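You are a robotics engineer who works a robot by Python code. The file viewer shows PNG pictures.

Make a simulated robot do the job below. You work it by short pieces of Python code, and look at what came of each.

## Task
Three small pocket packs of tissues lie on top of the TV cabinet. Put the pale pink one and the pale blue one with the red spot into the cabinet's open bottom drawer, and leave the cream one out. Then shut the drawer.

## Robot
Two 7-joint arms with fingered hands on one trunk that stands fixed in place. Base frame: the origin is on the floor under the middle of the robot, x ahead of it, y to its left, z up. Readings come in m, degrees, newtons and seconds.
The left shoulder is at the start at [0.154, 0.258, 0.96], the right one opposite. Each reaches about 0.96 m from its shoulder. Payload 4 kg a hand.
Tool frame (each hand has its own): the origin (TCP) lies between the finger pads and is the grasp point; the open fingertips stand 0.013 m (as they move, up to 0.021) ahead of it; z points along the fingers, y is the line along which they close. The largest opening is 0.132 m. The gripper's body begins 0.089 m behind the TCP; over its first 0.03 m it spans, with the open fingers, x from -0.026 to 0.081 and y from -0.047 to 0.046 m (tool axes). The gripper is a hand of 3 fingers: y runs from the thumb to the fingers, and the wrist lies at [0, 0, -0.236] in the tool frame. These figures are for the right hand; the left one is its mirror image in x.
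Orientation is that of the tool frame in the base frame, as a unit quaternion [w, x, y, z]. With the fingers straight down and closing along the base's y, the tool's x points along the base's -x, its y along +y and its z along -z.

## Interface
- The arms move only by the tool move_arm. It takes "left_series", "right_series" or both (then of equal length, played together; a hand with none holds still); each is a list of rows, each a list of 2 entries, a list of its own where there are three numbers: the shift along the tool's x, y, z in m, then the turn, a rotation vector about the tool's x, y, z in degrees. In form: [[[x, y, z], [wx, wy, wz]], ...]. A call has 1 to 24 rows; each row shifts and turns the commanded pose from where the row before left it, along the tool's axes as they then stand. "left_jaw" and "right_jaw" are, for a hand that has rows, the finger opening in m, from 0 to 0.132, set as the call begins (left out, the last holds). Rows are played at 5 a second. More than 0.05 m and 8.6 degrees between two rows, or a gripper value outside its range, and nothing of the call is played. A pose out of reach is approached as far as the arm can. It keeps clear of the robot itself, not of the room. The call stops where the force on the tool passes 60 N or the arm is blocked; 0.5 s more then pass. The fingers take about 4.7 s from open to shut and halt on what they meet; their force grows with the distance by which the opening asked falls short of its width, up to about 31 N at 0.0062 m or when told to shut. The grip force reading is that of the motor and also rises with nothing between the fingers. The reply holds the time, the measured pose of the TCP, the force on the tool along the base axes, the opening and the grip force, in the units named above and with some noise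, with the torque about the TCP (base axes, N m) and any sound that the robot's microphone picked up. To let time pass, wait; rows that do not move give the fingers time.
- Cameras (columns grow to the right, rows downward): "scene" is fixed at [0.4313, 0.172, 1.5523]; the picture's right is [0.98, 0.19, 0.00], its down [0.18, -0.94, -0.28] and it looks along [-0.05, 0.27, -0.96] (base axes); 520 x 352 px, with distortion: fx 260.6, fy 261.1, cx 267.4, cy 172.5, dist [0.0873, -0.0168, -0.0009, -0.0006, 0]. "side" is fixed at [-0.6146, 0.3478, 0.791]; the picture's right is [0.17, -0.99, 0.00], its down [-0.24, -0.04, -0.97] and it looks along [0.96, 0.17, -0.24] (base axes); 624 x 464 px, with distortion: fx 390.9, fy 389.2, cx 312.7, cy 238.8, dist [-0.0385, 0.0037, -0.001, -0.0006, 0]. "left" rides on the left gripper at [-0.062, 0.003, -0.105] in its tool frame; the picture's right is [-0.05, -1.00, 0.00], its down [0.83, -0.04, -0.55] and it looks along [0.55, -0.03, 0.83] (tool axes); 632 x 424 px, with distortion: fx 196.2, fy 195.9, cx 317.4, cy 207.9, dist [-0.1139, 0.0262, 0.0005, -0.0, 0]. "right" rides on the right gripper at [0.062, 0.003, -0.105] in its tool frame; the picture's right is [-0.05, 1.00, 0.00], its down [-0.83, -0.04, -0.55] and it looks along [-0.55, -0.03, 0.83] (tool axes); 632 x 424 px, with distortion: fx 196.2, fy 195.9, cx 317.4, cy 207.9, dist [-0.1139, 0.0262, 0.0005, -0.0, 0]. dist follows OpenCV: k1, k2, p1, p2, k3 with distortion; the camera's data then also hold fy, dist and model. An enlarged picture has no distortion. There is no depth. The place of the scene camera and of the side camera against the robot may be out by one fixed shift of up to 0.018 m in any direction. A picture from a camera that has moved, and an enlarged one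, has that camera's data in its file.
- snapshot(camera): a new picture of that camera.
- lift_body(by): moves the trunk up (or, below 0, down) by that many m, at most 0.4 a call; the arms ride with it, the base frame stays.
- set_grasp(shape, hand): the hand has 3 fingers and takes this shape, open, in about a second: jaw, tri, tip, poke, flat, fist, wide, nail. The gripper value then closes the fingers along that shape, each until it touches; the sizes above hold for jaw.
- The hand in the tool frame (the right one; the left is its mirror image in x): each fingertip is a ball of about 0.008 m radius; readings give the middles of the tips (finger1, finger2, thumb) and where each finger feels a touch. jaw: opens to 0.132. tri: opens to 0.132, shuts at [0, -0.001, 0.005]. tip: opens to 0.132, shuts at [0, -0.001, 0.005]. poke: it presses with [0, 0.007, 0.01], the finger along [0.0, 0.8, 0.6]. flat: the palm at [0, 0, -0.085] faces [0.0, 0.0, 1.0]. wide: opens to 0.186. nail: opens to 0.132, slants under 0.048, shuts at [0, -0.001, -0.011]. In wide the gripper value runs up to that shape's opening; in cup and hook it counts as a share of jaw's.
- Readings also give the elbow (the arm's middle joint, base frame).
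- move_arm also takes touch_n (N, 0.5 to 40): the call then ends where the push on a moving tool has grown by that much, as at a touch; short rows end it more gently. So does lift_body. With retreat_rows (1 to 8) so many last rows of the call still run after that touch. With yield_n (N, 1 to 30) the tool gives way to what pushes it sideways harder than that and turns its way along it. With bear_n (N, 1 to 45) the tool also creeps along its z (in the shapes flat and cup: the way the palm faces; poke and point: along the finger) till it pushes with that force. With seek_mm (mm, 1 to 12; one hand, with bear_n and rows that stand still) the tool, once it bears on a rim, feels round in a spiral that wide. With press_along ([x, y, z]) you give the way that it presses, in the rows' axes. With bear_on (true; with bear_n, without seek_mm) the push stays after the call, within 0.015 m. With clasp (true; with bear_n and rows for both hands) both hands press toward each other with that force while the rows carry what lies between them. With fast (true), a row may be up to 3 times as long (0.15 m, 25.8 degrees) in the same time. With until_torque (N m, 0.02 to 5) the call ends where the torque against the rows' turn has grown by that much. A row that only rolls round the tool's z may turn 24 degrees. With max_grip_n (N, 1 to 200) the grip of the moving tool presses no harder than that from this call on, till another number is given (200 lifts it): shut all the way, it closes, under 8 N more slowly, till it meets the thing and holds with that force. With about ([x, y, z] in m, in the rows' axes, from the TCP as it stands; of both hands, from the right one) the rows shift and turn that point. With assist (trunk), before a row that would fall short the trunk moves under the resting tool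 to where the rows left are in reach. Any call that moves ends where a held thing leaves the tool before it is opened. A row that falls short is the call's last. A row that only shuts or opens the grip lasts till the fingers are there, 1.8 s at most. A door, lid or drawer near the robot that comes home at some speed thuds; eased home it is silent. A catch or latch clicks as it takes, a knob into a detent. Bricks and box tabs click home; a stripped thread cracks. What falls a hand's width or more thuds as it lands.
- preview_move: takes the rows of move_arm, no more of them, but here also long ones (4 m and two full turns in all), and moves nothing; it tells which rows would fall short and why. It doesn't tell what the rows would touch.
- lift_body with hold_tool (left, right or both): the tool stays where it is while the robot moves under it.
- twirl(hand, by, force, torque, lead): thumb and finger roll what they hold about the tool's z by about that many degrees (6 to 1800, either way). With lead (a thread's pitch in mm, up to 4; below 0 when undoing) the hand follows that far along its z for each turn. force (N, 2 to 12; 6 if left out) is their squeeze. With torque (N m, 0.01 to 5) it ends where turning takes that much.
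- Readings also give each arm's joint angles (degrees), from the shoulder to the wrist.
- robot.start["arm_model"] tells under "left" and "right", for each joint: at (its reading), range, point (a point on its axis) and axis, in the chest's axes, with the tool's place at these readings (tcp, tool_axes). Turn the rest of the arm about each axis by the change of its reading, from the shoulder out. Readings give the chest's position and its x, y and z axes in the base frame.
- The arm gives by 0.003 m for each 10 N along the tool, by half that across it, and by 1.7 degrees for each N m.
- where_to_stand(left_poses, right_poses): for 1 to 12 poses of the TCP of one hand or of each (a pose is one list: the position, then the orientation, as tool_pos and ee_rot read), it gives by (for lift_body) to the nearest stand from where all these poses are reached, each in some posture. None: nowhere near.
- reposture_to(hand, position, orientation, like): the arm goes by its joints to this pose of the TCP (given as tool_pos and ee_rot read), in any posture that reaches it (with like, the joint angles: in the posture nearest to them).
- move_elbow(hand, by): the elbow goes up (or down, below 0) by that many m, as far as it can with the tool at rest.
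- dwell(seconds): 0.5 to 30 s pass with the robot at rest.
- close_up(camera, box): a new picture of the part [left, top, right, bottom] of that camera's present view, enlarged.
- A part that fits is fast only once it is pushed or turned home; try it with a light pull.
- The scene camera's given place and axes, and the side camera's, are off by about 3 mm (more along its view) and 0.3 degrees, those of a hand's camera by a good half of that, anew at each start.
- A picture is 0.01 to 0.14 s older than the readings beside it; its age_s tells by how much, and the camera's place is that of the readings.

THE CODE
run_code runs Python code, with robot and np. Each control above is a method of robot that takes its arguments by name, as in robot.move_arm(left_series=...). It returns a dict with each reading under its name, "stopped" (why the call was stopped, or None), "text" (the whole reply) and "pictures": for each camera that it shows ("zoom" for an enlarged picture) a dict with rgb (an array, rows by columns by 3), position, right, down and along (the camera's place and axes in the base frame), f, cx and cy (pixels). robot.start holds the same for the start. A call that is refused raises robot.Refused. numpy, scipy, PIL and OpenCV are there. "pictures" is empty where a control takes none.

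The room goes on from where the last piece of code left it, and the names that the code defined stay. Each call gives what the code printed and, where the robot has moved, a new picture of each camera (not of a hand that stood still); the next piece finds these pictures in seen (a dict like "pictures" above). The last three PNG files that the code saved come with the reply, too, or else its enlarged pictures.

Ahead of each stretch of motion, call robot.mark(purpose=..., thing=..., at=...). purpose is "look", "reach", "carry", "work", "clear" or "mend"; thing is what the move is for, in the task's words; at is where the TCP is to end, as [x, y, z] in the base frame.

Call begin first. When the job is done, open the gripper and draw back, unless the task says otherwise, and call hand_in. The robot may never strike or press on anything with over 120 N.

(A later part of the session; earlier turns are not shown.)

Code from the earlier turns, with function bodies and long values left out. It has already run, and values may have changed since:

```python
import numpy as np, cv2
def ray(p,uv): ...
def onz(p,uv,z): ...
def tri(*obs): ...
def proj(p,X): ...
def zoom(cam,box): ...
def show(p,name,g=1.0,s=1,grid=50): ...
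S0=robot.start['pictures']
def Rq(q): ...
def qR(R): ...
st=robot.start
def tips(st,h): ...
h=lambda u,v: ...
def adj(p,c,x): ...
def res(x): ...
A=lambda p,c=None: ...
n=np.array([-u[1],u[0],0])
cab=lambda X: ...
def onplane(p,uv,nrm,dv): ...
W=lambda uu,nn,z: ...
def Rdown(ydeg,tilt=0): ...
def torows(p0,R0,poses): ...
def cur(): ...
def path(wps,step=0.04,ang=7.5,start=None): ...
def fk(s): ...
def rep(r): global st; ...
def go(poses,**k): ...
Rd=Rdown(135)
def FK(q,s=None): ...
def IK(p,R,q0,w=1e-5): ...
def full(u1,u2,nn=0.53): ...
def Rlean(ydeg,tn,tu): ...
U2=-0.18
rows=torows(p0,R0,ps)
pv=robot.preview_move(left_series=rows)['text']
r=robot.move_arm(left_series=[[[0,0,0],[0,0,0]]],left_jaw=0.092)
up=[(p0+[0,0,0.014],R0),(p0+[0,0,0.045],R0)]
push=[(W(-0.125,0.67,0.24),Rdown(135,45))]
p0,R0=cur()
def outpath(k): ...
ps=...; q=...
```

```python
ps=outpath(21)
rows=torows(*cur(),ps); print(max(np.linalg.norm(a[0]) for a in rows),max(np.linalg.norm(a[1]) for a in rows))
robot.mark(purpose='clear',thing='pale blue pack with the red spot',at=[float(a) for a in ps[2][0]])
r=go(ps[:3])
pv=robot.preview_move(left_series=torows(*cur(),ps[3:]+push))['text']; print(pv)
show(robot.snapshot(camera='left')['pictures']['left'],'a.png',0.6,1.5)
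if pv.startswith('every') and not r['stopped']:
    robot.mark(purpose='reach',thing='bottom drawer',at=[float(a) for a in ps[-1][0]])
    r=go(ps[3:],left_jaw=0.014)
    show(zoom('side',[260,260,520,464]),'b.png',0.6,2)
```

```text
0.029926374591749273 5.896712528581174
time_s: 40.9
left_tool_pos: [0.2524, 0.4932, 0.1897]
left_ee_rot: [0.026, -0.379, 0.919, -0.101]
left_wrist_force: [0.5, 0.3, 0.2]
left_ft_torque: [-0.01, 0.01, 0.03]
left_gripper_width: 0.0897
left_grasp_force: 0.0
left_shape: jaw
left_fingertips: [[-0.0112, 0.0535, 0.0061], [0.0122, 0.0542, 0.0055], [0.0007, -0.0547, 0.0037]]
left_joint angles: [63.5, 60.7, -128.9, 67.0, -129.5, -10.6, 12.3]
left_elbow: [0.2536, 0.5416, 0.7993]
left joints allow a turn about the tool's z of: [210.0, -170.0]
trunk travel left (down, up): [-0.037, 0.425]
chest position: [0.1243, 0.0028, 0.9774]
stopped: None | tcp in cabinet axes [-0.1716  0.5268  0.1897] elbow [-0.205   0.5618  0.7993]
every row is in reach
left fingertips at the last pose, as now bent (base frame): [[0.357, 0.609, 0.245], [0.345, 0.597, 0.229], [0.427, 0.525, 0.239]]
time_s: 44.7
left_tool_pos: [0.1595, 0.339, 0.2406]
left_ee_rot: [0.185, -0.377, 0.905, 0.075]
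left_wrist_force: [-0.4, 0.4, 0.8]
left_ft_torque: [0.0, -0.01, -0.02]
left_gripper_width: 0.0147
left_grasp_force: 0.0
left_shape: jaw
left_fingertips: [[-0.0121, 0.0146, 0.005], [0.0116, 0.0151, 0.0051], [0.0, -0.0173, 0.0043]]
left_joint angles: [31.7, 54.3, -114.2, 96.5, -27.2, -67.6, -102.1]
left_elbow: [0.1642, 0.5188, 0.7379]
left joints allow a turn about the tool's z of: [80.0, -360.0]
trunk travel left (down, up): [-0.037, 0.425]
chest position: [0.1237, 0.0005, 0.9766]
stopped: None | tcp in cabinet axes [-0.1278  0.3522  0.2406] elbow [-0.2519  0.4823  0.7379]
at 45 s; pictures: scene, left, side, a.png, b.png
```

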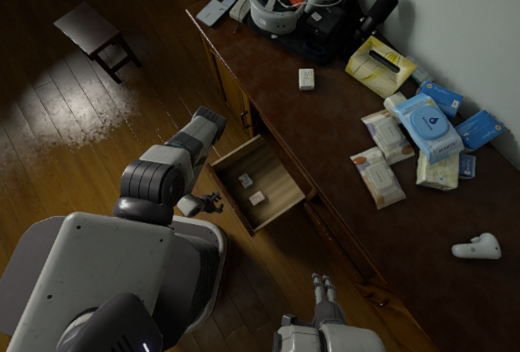

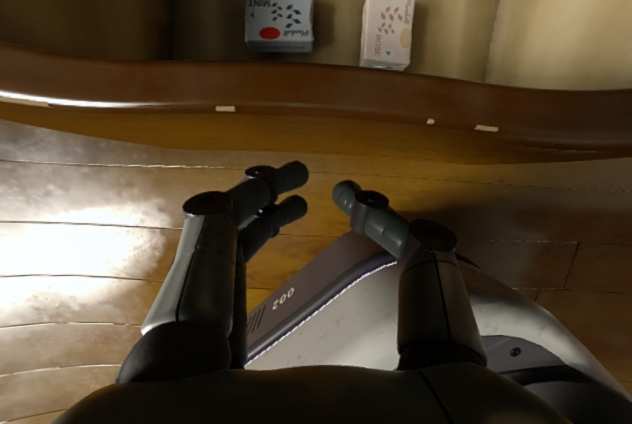

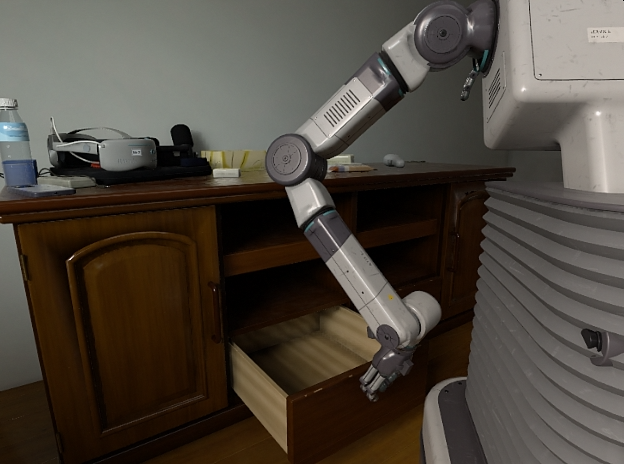

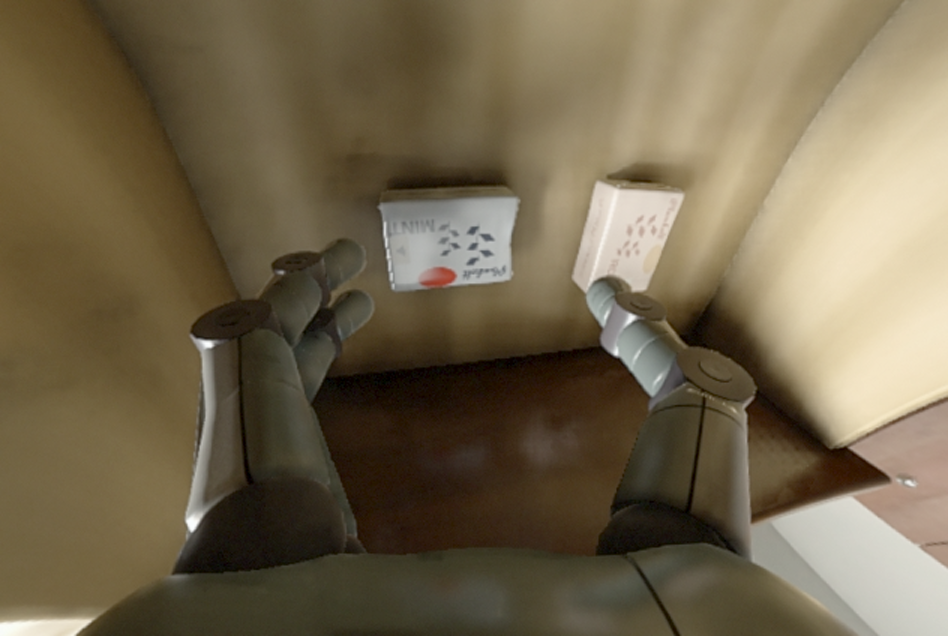

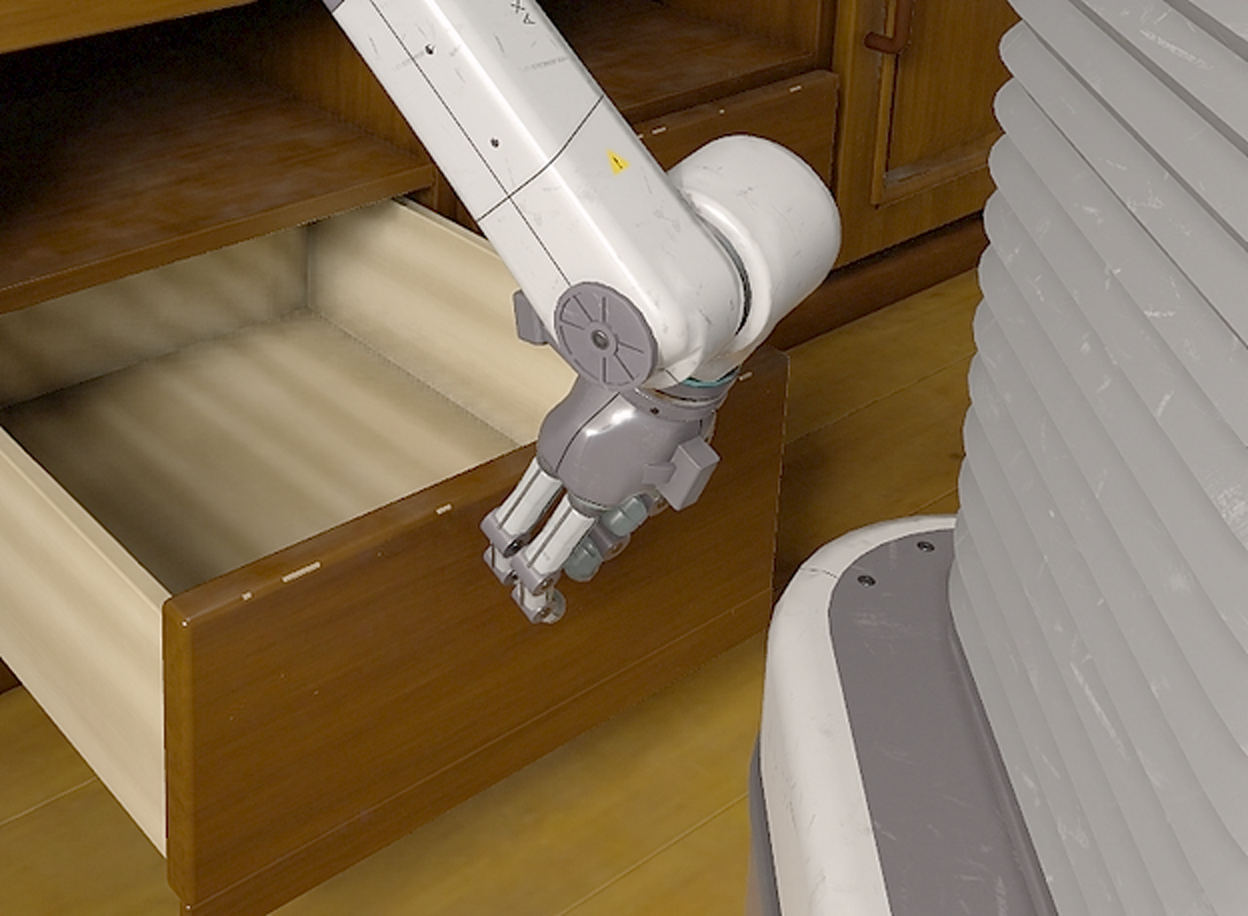

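```python
UP=-0.127
tl=lambda nn: float(np.interp(nn,[0.352,0.40,0.56,0.7],[23,28,47,47]))
pp=lambda nn:(W(UP,nn,0.238),Rdown(135,tl(nn)))
robot.mark(purpose='work',thing='bottom drawer',at=[float(a) for a in W(UP,0.67,0.238)])
r=go([pp(x) for x in np.linspace(0.352,0.392,9)[1:]],touch_n=20)
f=cab(r['left_wrist_force']); print('force in cabinet axes',f)
if not r['stopped'] and abs(f[1])<16:
    xs=0.392+np.cumsum([0.007,0.011]+[0.015]*14+[0.011,0.007]); print(xs[-1])
    r=go([pp(x) for x in xs]); print('force in cabinet axes',cab(r['left_wrist_force']))
show(zoom('side',[200,240,460,440]),'b.png',0.6,2)
```

```text
time_s: 46.8
left_tool_pos: [0.1864, 0.3643, 0.2386]
left_ee_rot: [0.216, -0.372, 0.898, 0.088]
left_wrist_force: [-4.1, -3.2, 0.4]
left_ft_torque: [0.01, 0.03, 0.05]
left_gripper_width: 0.0144
left_grasp_force: 0.1
left_shape: jaw
left_fingertips: [[-0.0121, 0.0146, 0.005], [0.0116, 0.0151, 0.0051], [0.0, -0.0173, 0.0043]]
left_touch: [[-0.0157, 0.0148, 0.0145], -, -]
left_joint angles: [34.0, 54.7, -114.6, 94.7, -26.9, -68.4, -101.9]
left_elbow: [0.168, 0.5184, 0.7418]
left joints allow a turn about the tool's z of: [80.0, -350.0]
trunk travel left (down, up): [-0.037, 0.425]
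chest position: [0.1237, 0.0005, 0.9765]
stopped: None | tcp in cabinet axes [-0.1267  0.3891  0.2386] elbow [-0.249   0.4848  0.7418]
force in cabinet axes [-0.6238 -5.1634  0.4   ]
0.6380000000000001
time_s: 50.9
left_tool_pos: [0.3638, 0.5402, 0.2374]
left_ee_rot: [0.367, -0.352, 0.848, 0.153]
left_wrist_force: [-2.9, -2.6, -0.5]
left_ft_torque: [0.01, 0.01, 0.09]
left_gripper_width: 0.0143
left_grasp_force: 0.2
left_shape: jaw
left_fingertips: [[-0.0119, 0.0144, 0.0049], [0.0116, 0.0151, 0.0051], [0.0, -0.0173, 0.0043]]
left_touch: [[-0.0161, 0.013, 0.0141], -, -]
left_joint angles: [42.8, 58.0, -109.6, 75.8, -28.9, -61.3, -100.1]
left_elbow: [0.2058, 0.5309, 0.7587]
left joints allow a turn about the tool's z of: [80.0, -290.0]
trunk travel left (down, up): [-0.037, 0.425]
chest position: [0.1231, 0.0015, 0.9755]
stopped: None | tcp in cabinet axes [-0.1263  0.6389  0.2374] elbow [-0.2312  0.5204  0.7587]
force in cabinet axes [-0.2026 -3.8896 -0.5   ]
at 51 s; pictures: scene, left, side, b.png
```

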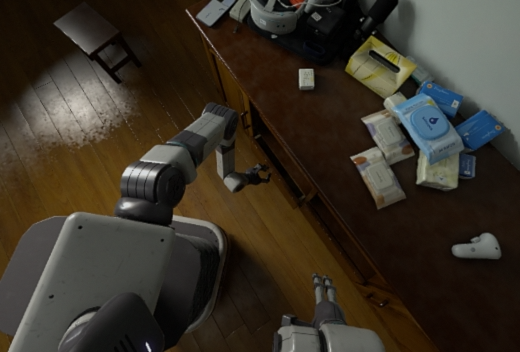

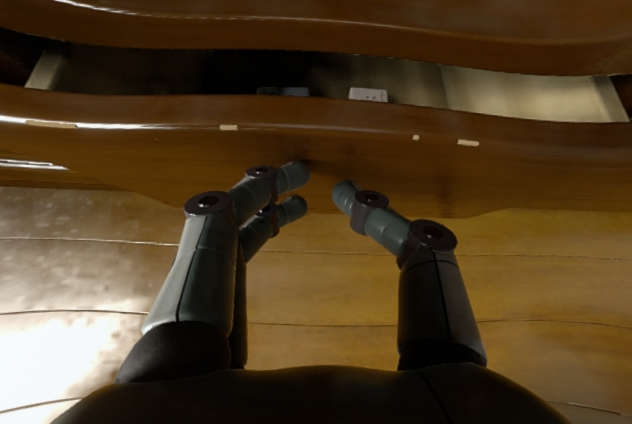

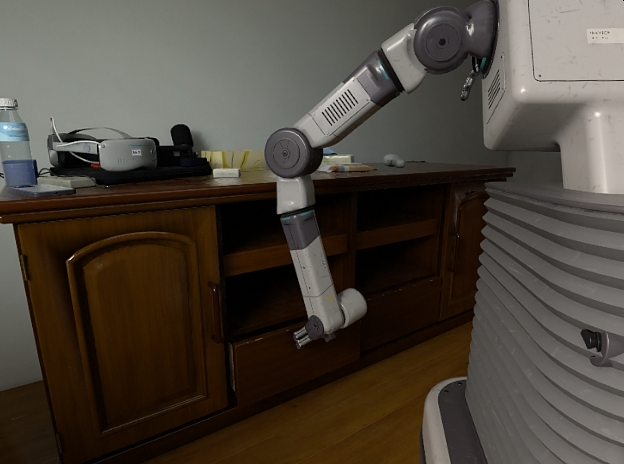

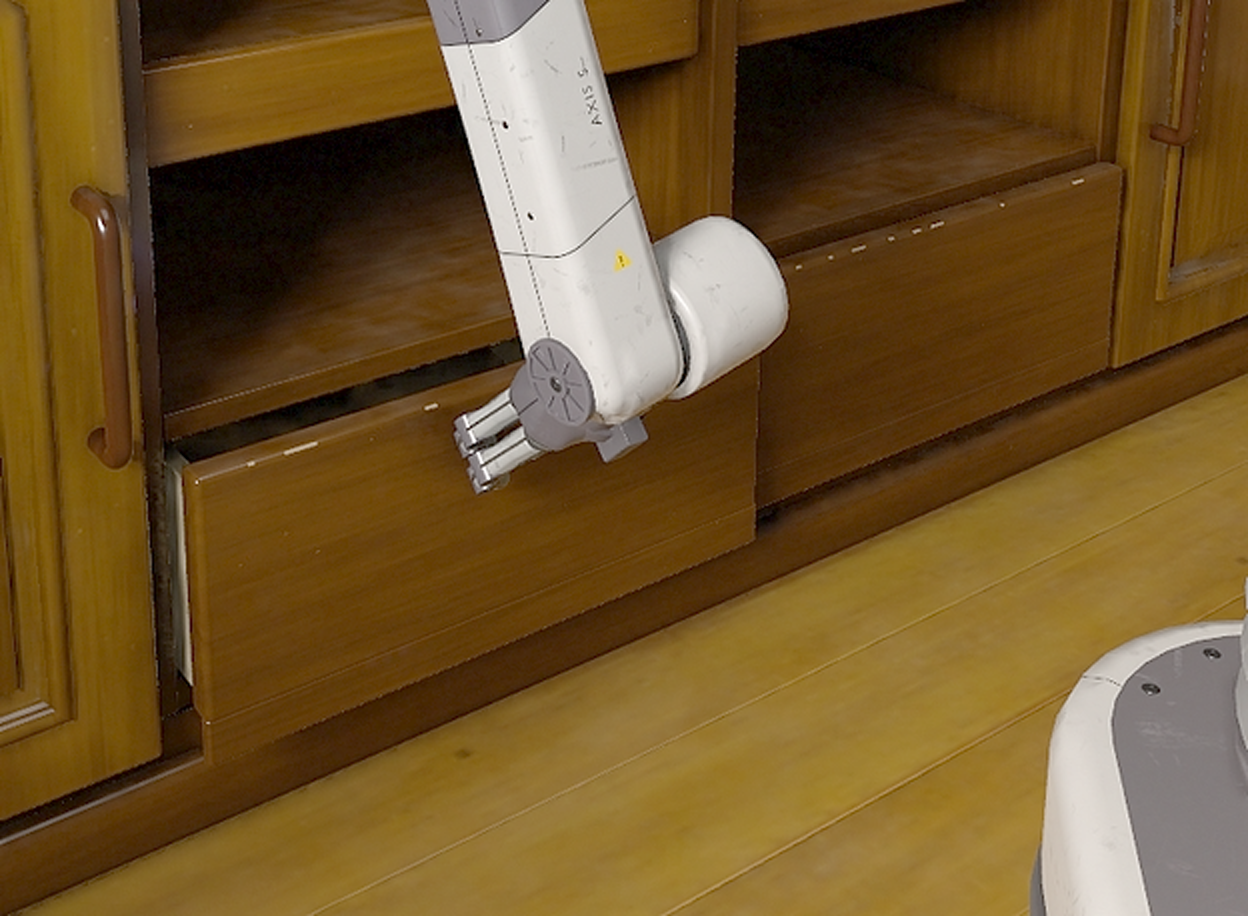

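```python
p0,R0=cur()
r=go([(p0+n*d,R0) for d in np.cumsum([0.005]*4+[0.003]*2+[0.002]*9)],touch_n=8); print('force in cabinet axes',cab(r['left_wrist_force']))
E1=zoom('side',[200,240,460,440]); show(E1,'b.png',0.6,2)
```

```text
time_s: 53.9
left_tool_pos: [0.3864, 0.56, 0.2381]
left_ee_rot: [0.37, -0.35, 0.847, 0.152]
left_wrist_force: [-1.2, -2.3, 0.3]
left_ft_torque: [-0.01, -0.02, 0.05]
left_gripper_width: 0.0143
left_grasp_force: 0.2
left_shape: jaw
left_fingertips: [[-0.0123, 0.0171, 0.006], [0.0116, 0.0151, 0.0051], [0.0, -0.0173, 0.0043]]
left_touch: [[-0.0157, 0.0149, 0.0154], -, -]
left_joint angles: [44.1, 58.4, -108.6, 73.1, -28.8, -57.5, -100.5]
left_elbow: [0.2045, 0.5322, 0.7598]
left joints allow a turn about the tool's z of: [80.0, -320.0]
trunk travel left (down, up): [-0.036, 0.425]
chest position: [0.1232, 0.0015, 0.9755]
heard: thud
stopped in row 13 (left hand): the force on the tool changed by as much as was asked; the commanded pose now lies on the row's line, as far along as the tool got
stopped: stopped in row 13 (left hand): the force on the tool changed by as much as was asked; the commanded pose now lies on the row's line, as far along as the tool got | tcp in cabinet axes [-0.1244  0.6689  0.2381] elbow [-0.233   0.5204  0.7598]
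force in cabinet axes [ 0.7839 -2.473   0.3   ]
at 54 s; pictures: scene, left, side, b.png
```

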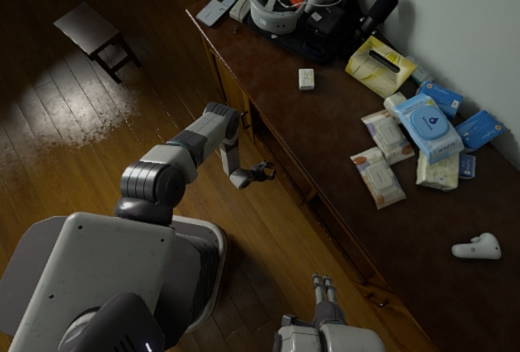

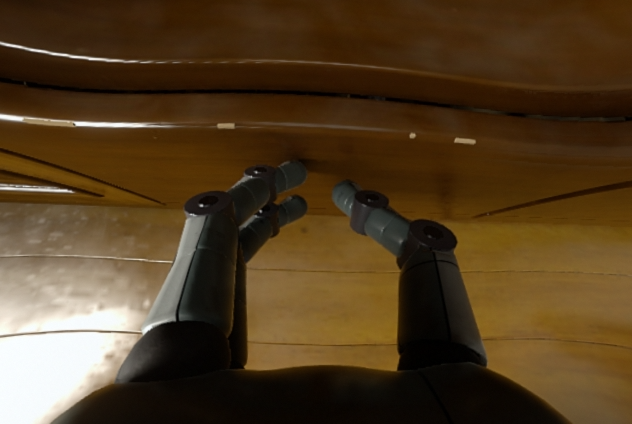

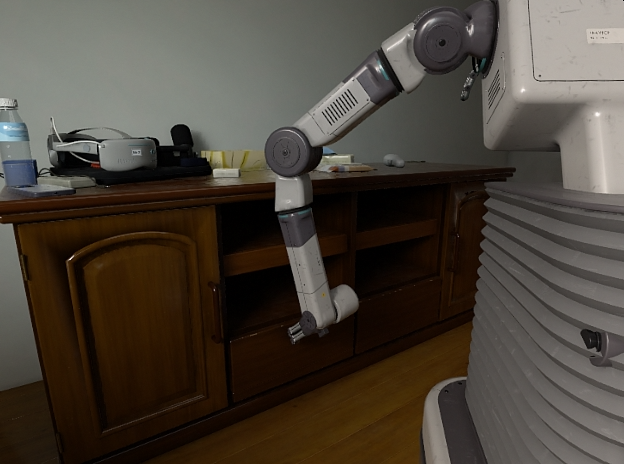

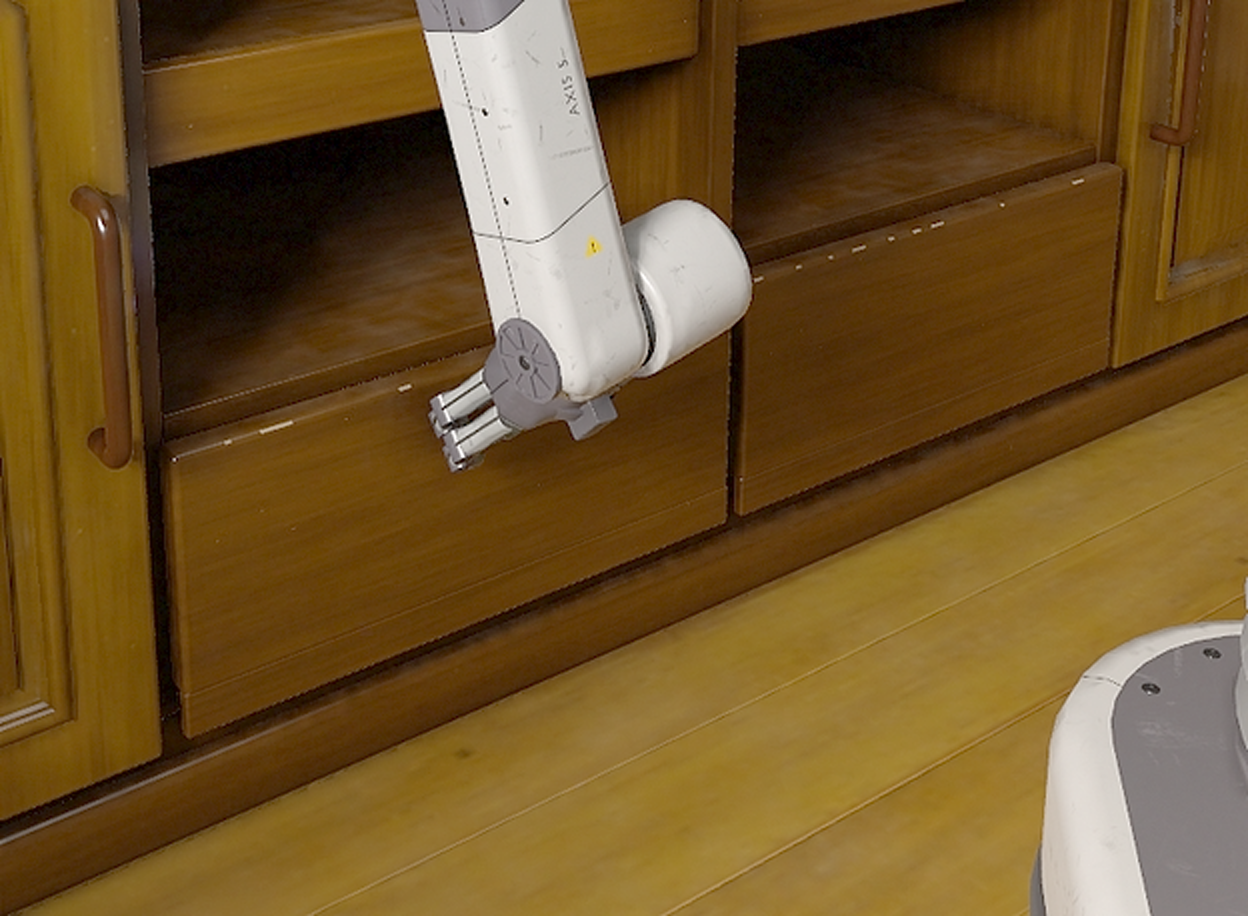

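```python
ch=[cab(onz(A(E1,'side'),h(*q),0.2717)) for q in [(228,442),(276,428),(405,387),(758,279),(858,248)]]; print(ch)
if abs(ch[1][1]-ch[4][1])<0.004:
    p0,R0=cur()
    first=[(p0-n*0.012+[0,0,0.002],R0),(p0-n*0.035+[0,0,0.012],R0)]
    ps=first+path([(W(-0.135,0.52,0.32),Rdown(135,35))],step=0.028,start=first[-1])
    pv=robot.preview_move(left_series=torows(p0,R0,ps))['text']; print(pv)
    if pv.startswith('every'):
        robot.mark(purpose='clear',thing='bottom drawer',at=[float(a) for a in ps[-1][0]])
        r=go(ps,left_jaw=0.132)
E2=zoom('side',[200,240,460,440]); show(E2,'b.png',0.6,2)
s1=robot.snapshot(camera='scene')['pictures']['scene']; s2=robot.snapshot(camera='side')['pictures']['side']
show(np.vstack([S0['scene']['rgb'][:280,170:],s1['rgb'][:280,170:]]),'a.png',0.6,2)
show(np.vstack([S0['side']['rgb'][85:215,:440],s2['rgb'][85:215,:440]]),'c.png',0.6,3)
```

```text
[array([-0.2961,  0.6913,  0.2717]), array([-0.2651,  0.6904,  0.2717]), array([-0.1742,  0.6921,  0.2717]), array([0.1221, 0.6918, 0.2717]), array([0.2233, 0.6923, 0.2717])]
every row is in reach
left fingertips at the last pose, as now bent (base frame): [[0.271, 0.484, 0.323], [0.258, 0.469, 0.31], [0.287, 0.453, 0.318]]
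time_s: 55.8
left_tool_pos: [0.2722, 0.4636, 0.3194]
left_ee_rot: [0.278, -0.366, 0.881, 0.116]
left_wrist_force: [0.8, -0.6, -0.6]
left_ft_torque: [0.02, -0.02, -0.03]
left_gripper_width: 0.1318
left_grasp_force: 0.1
left_shape: jaw
left_fingertips: [[-0.0115, 0.0735, 0.0062], [0.0122, 0.0739, 0.0042], [0.0, -0.0754, 0.0035]]
left_joint angles: [39.2, 72.6, -110.1, 106.4, -29.5, -66.7, -107.4]
left_elbow: [0.1743, 0.5727, 0.831]
left joints allow a turn about the tool's z of: [70.0, -290.0]
trunk travel left (down, up): [-0.036, 0.425]
chest position: [0.1229, 0.0015, 0.9755]
stopped: None | tcp in cabinet axes [-0.1366  0.52    0.3194] elbow [-0.283   0.5275  0.831 ]
at 56 s; pictures: scene, left, side, b.png, a.png, c.png
```

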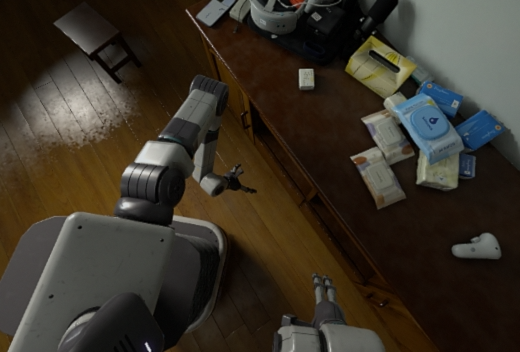

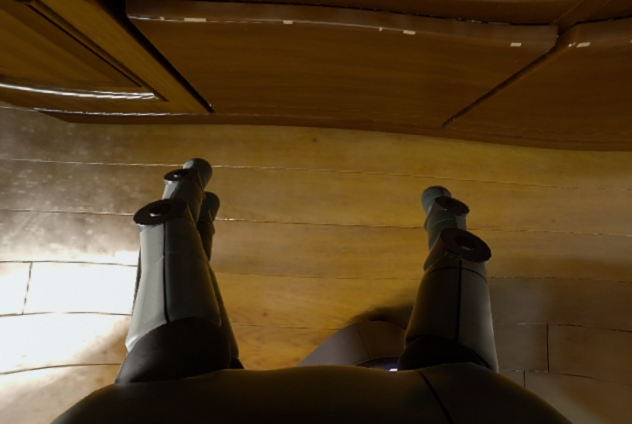

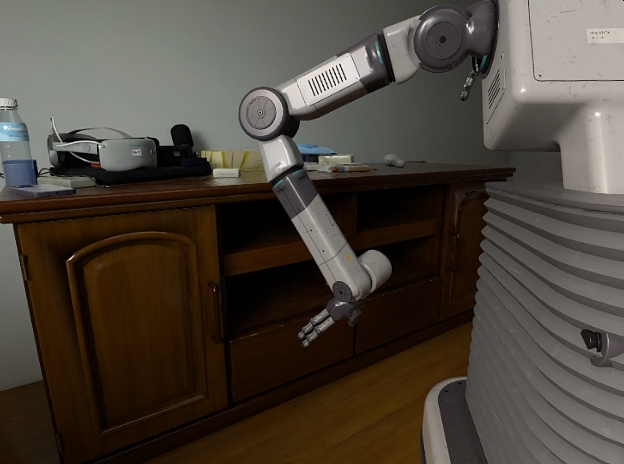

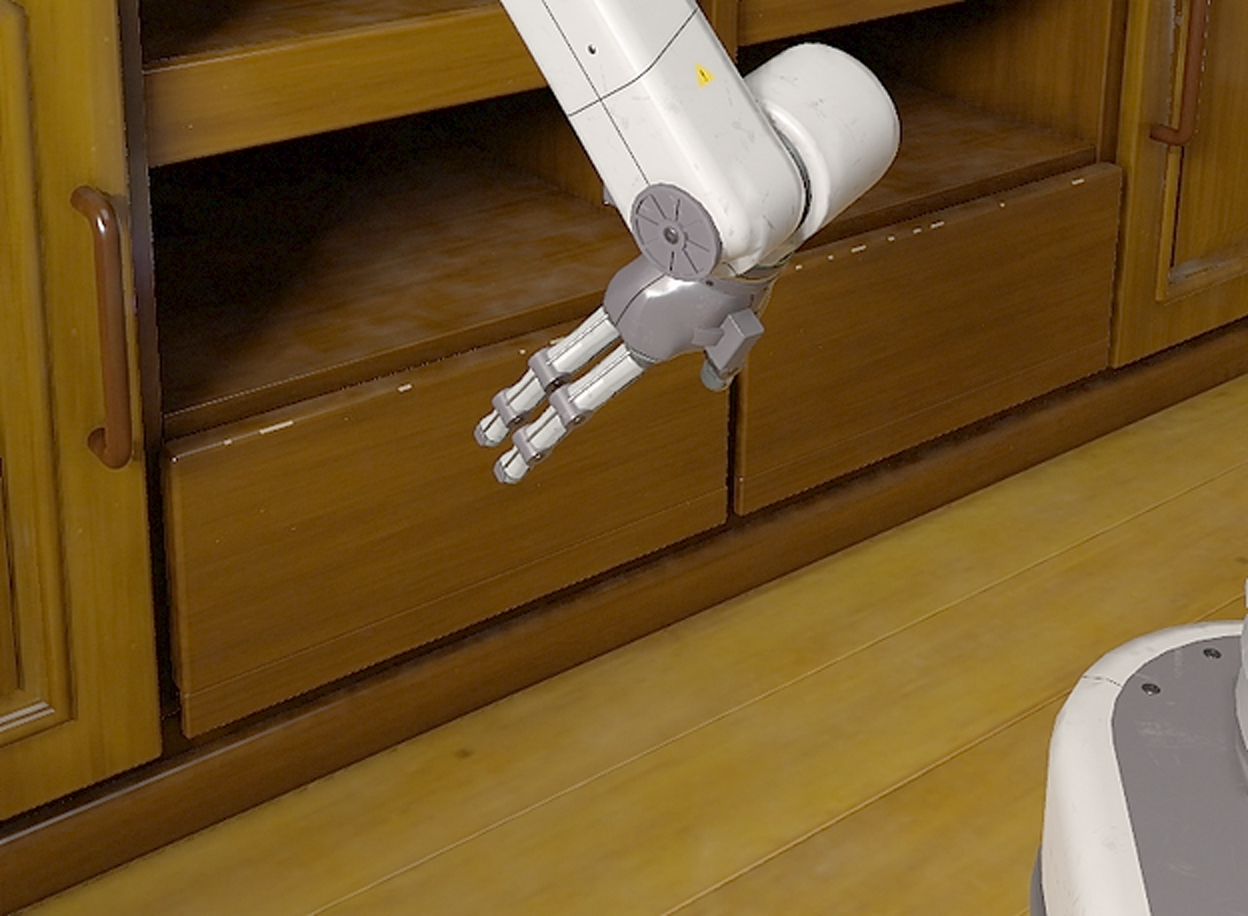

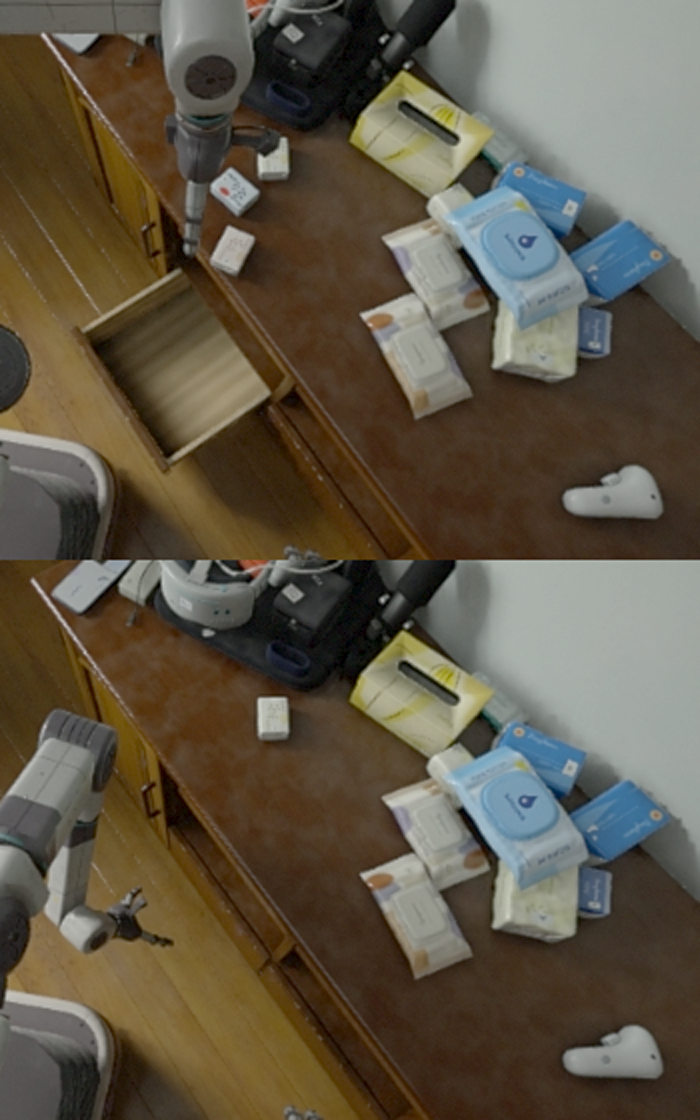

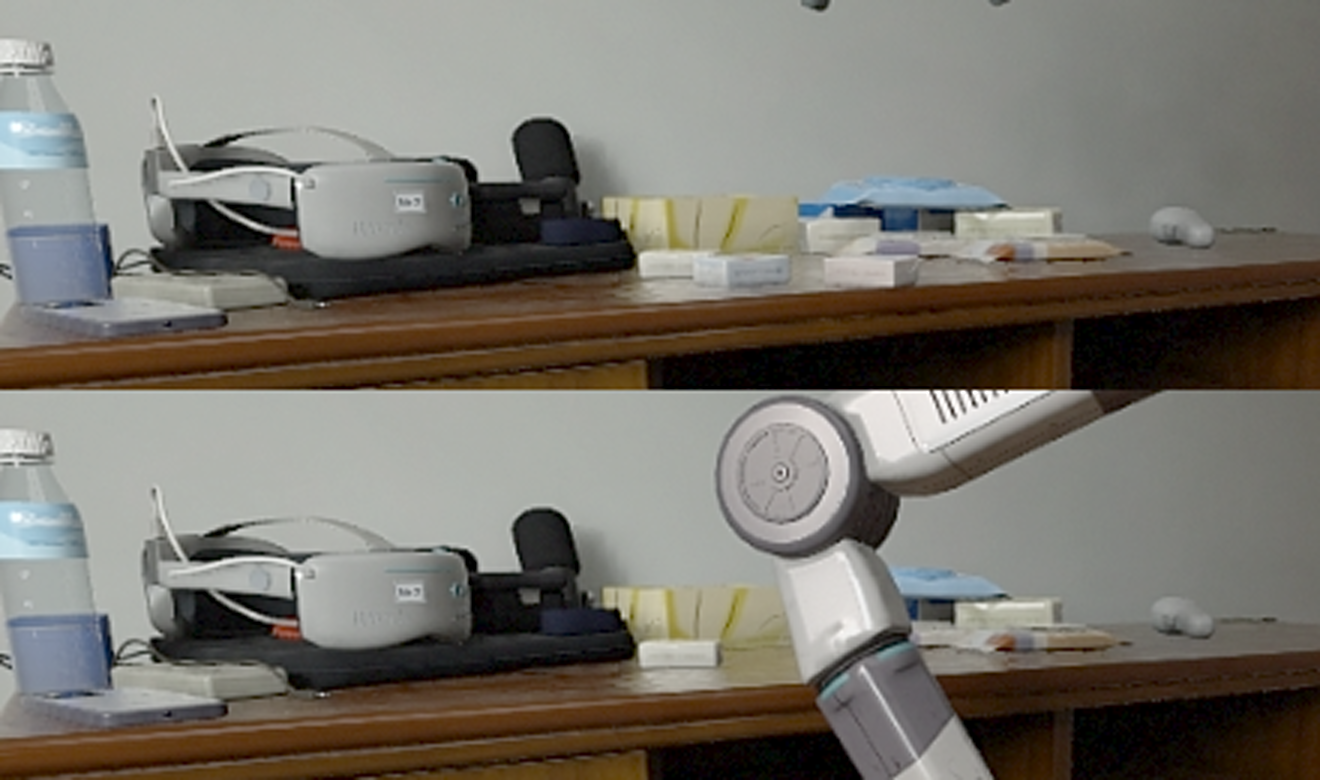

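Request:
hand_in()

```text
Handed in.
```

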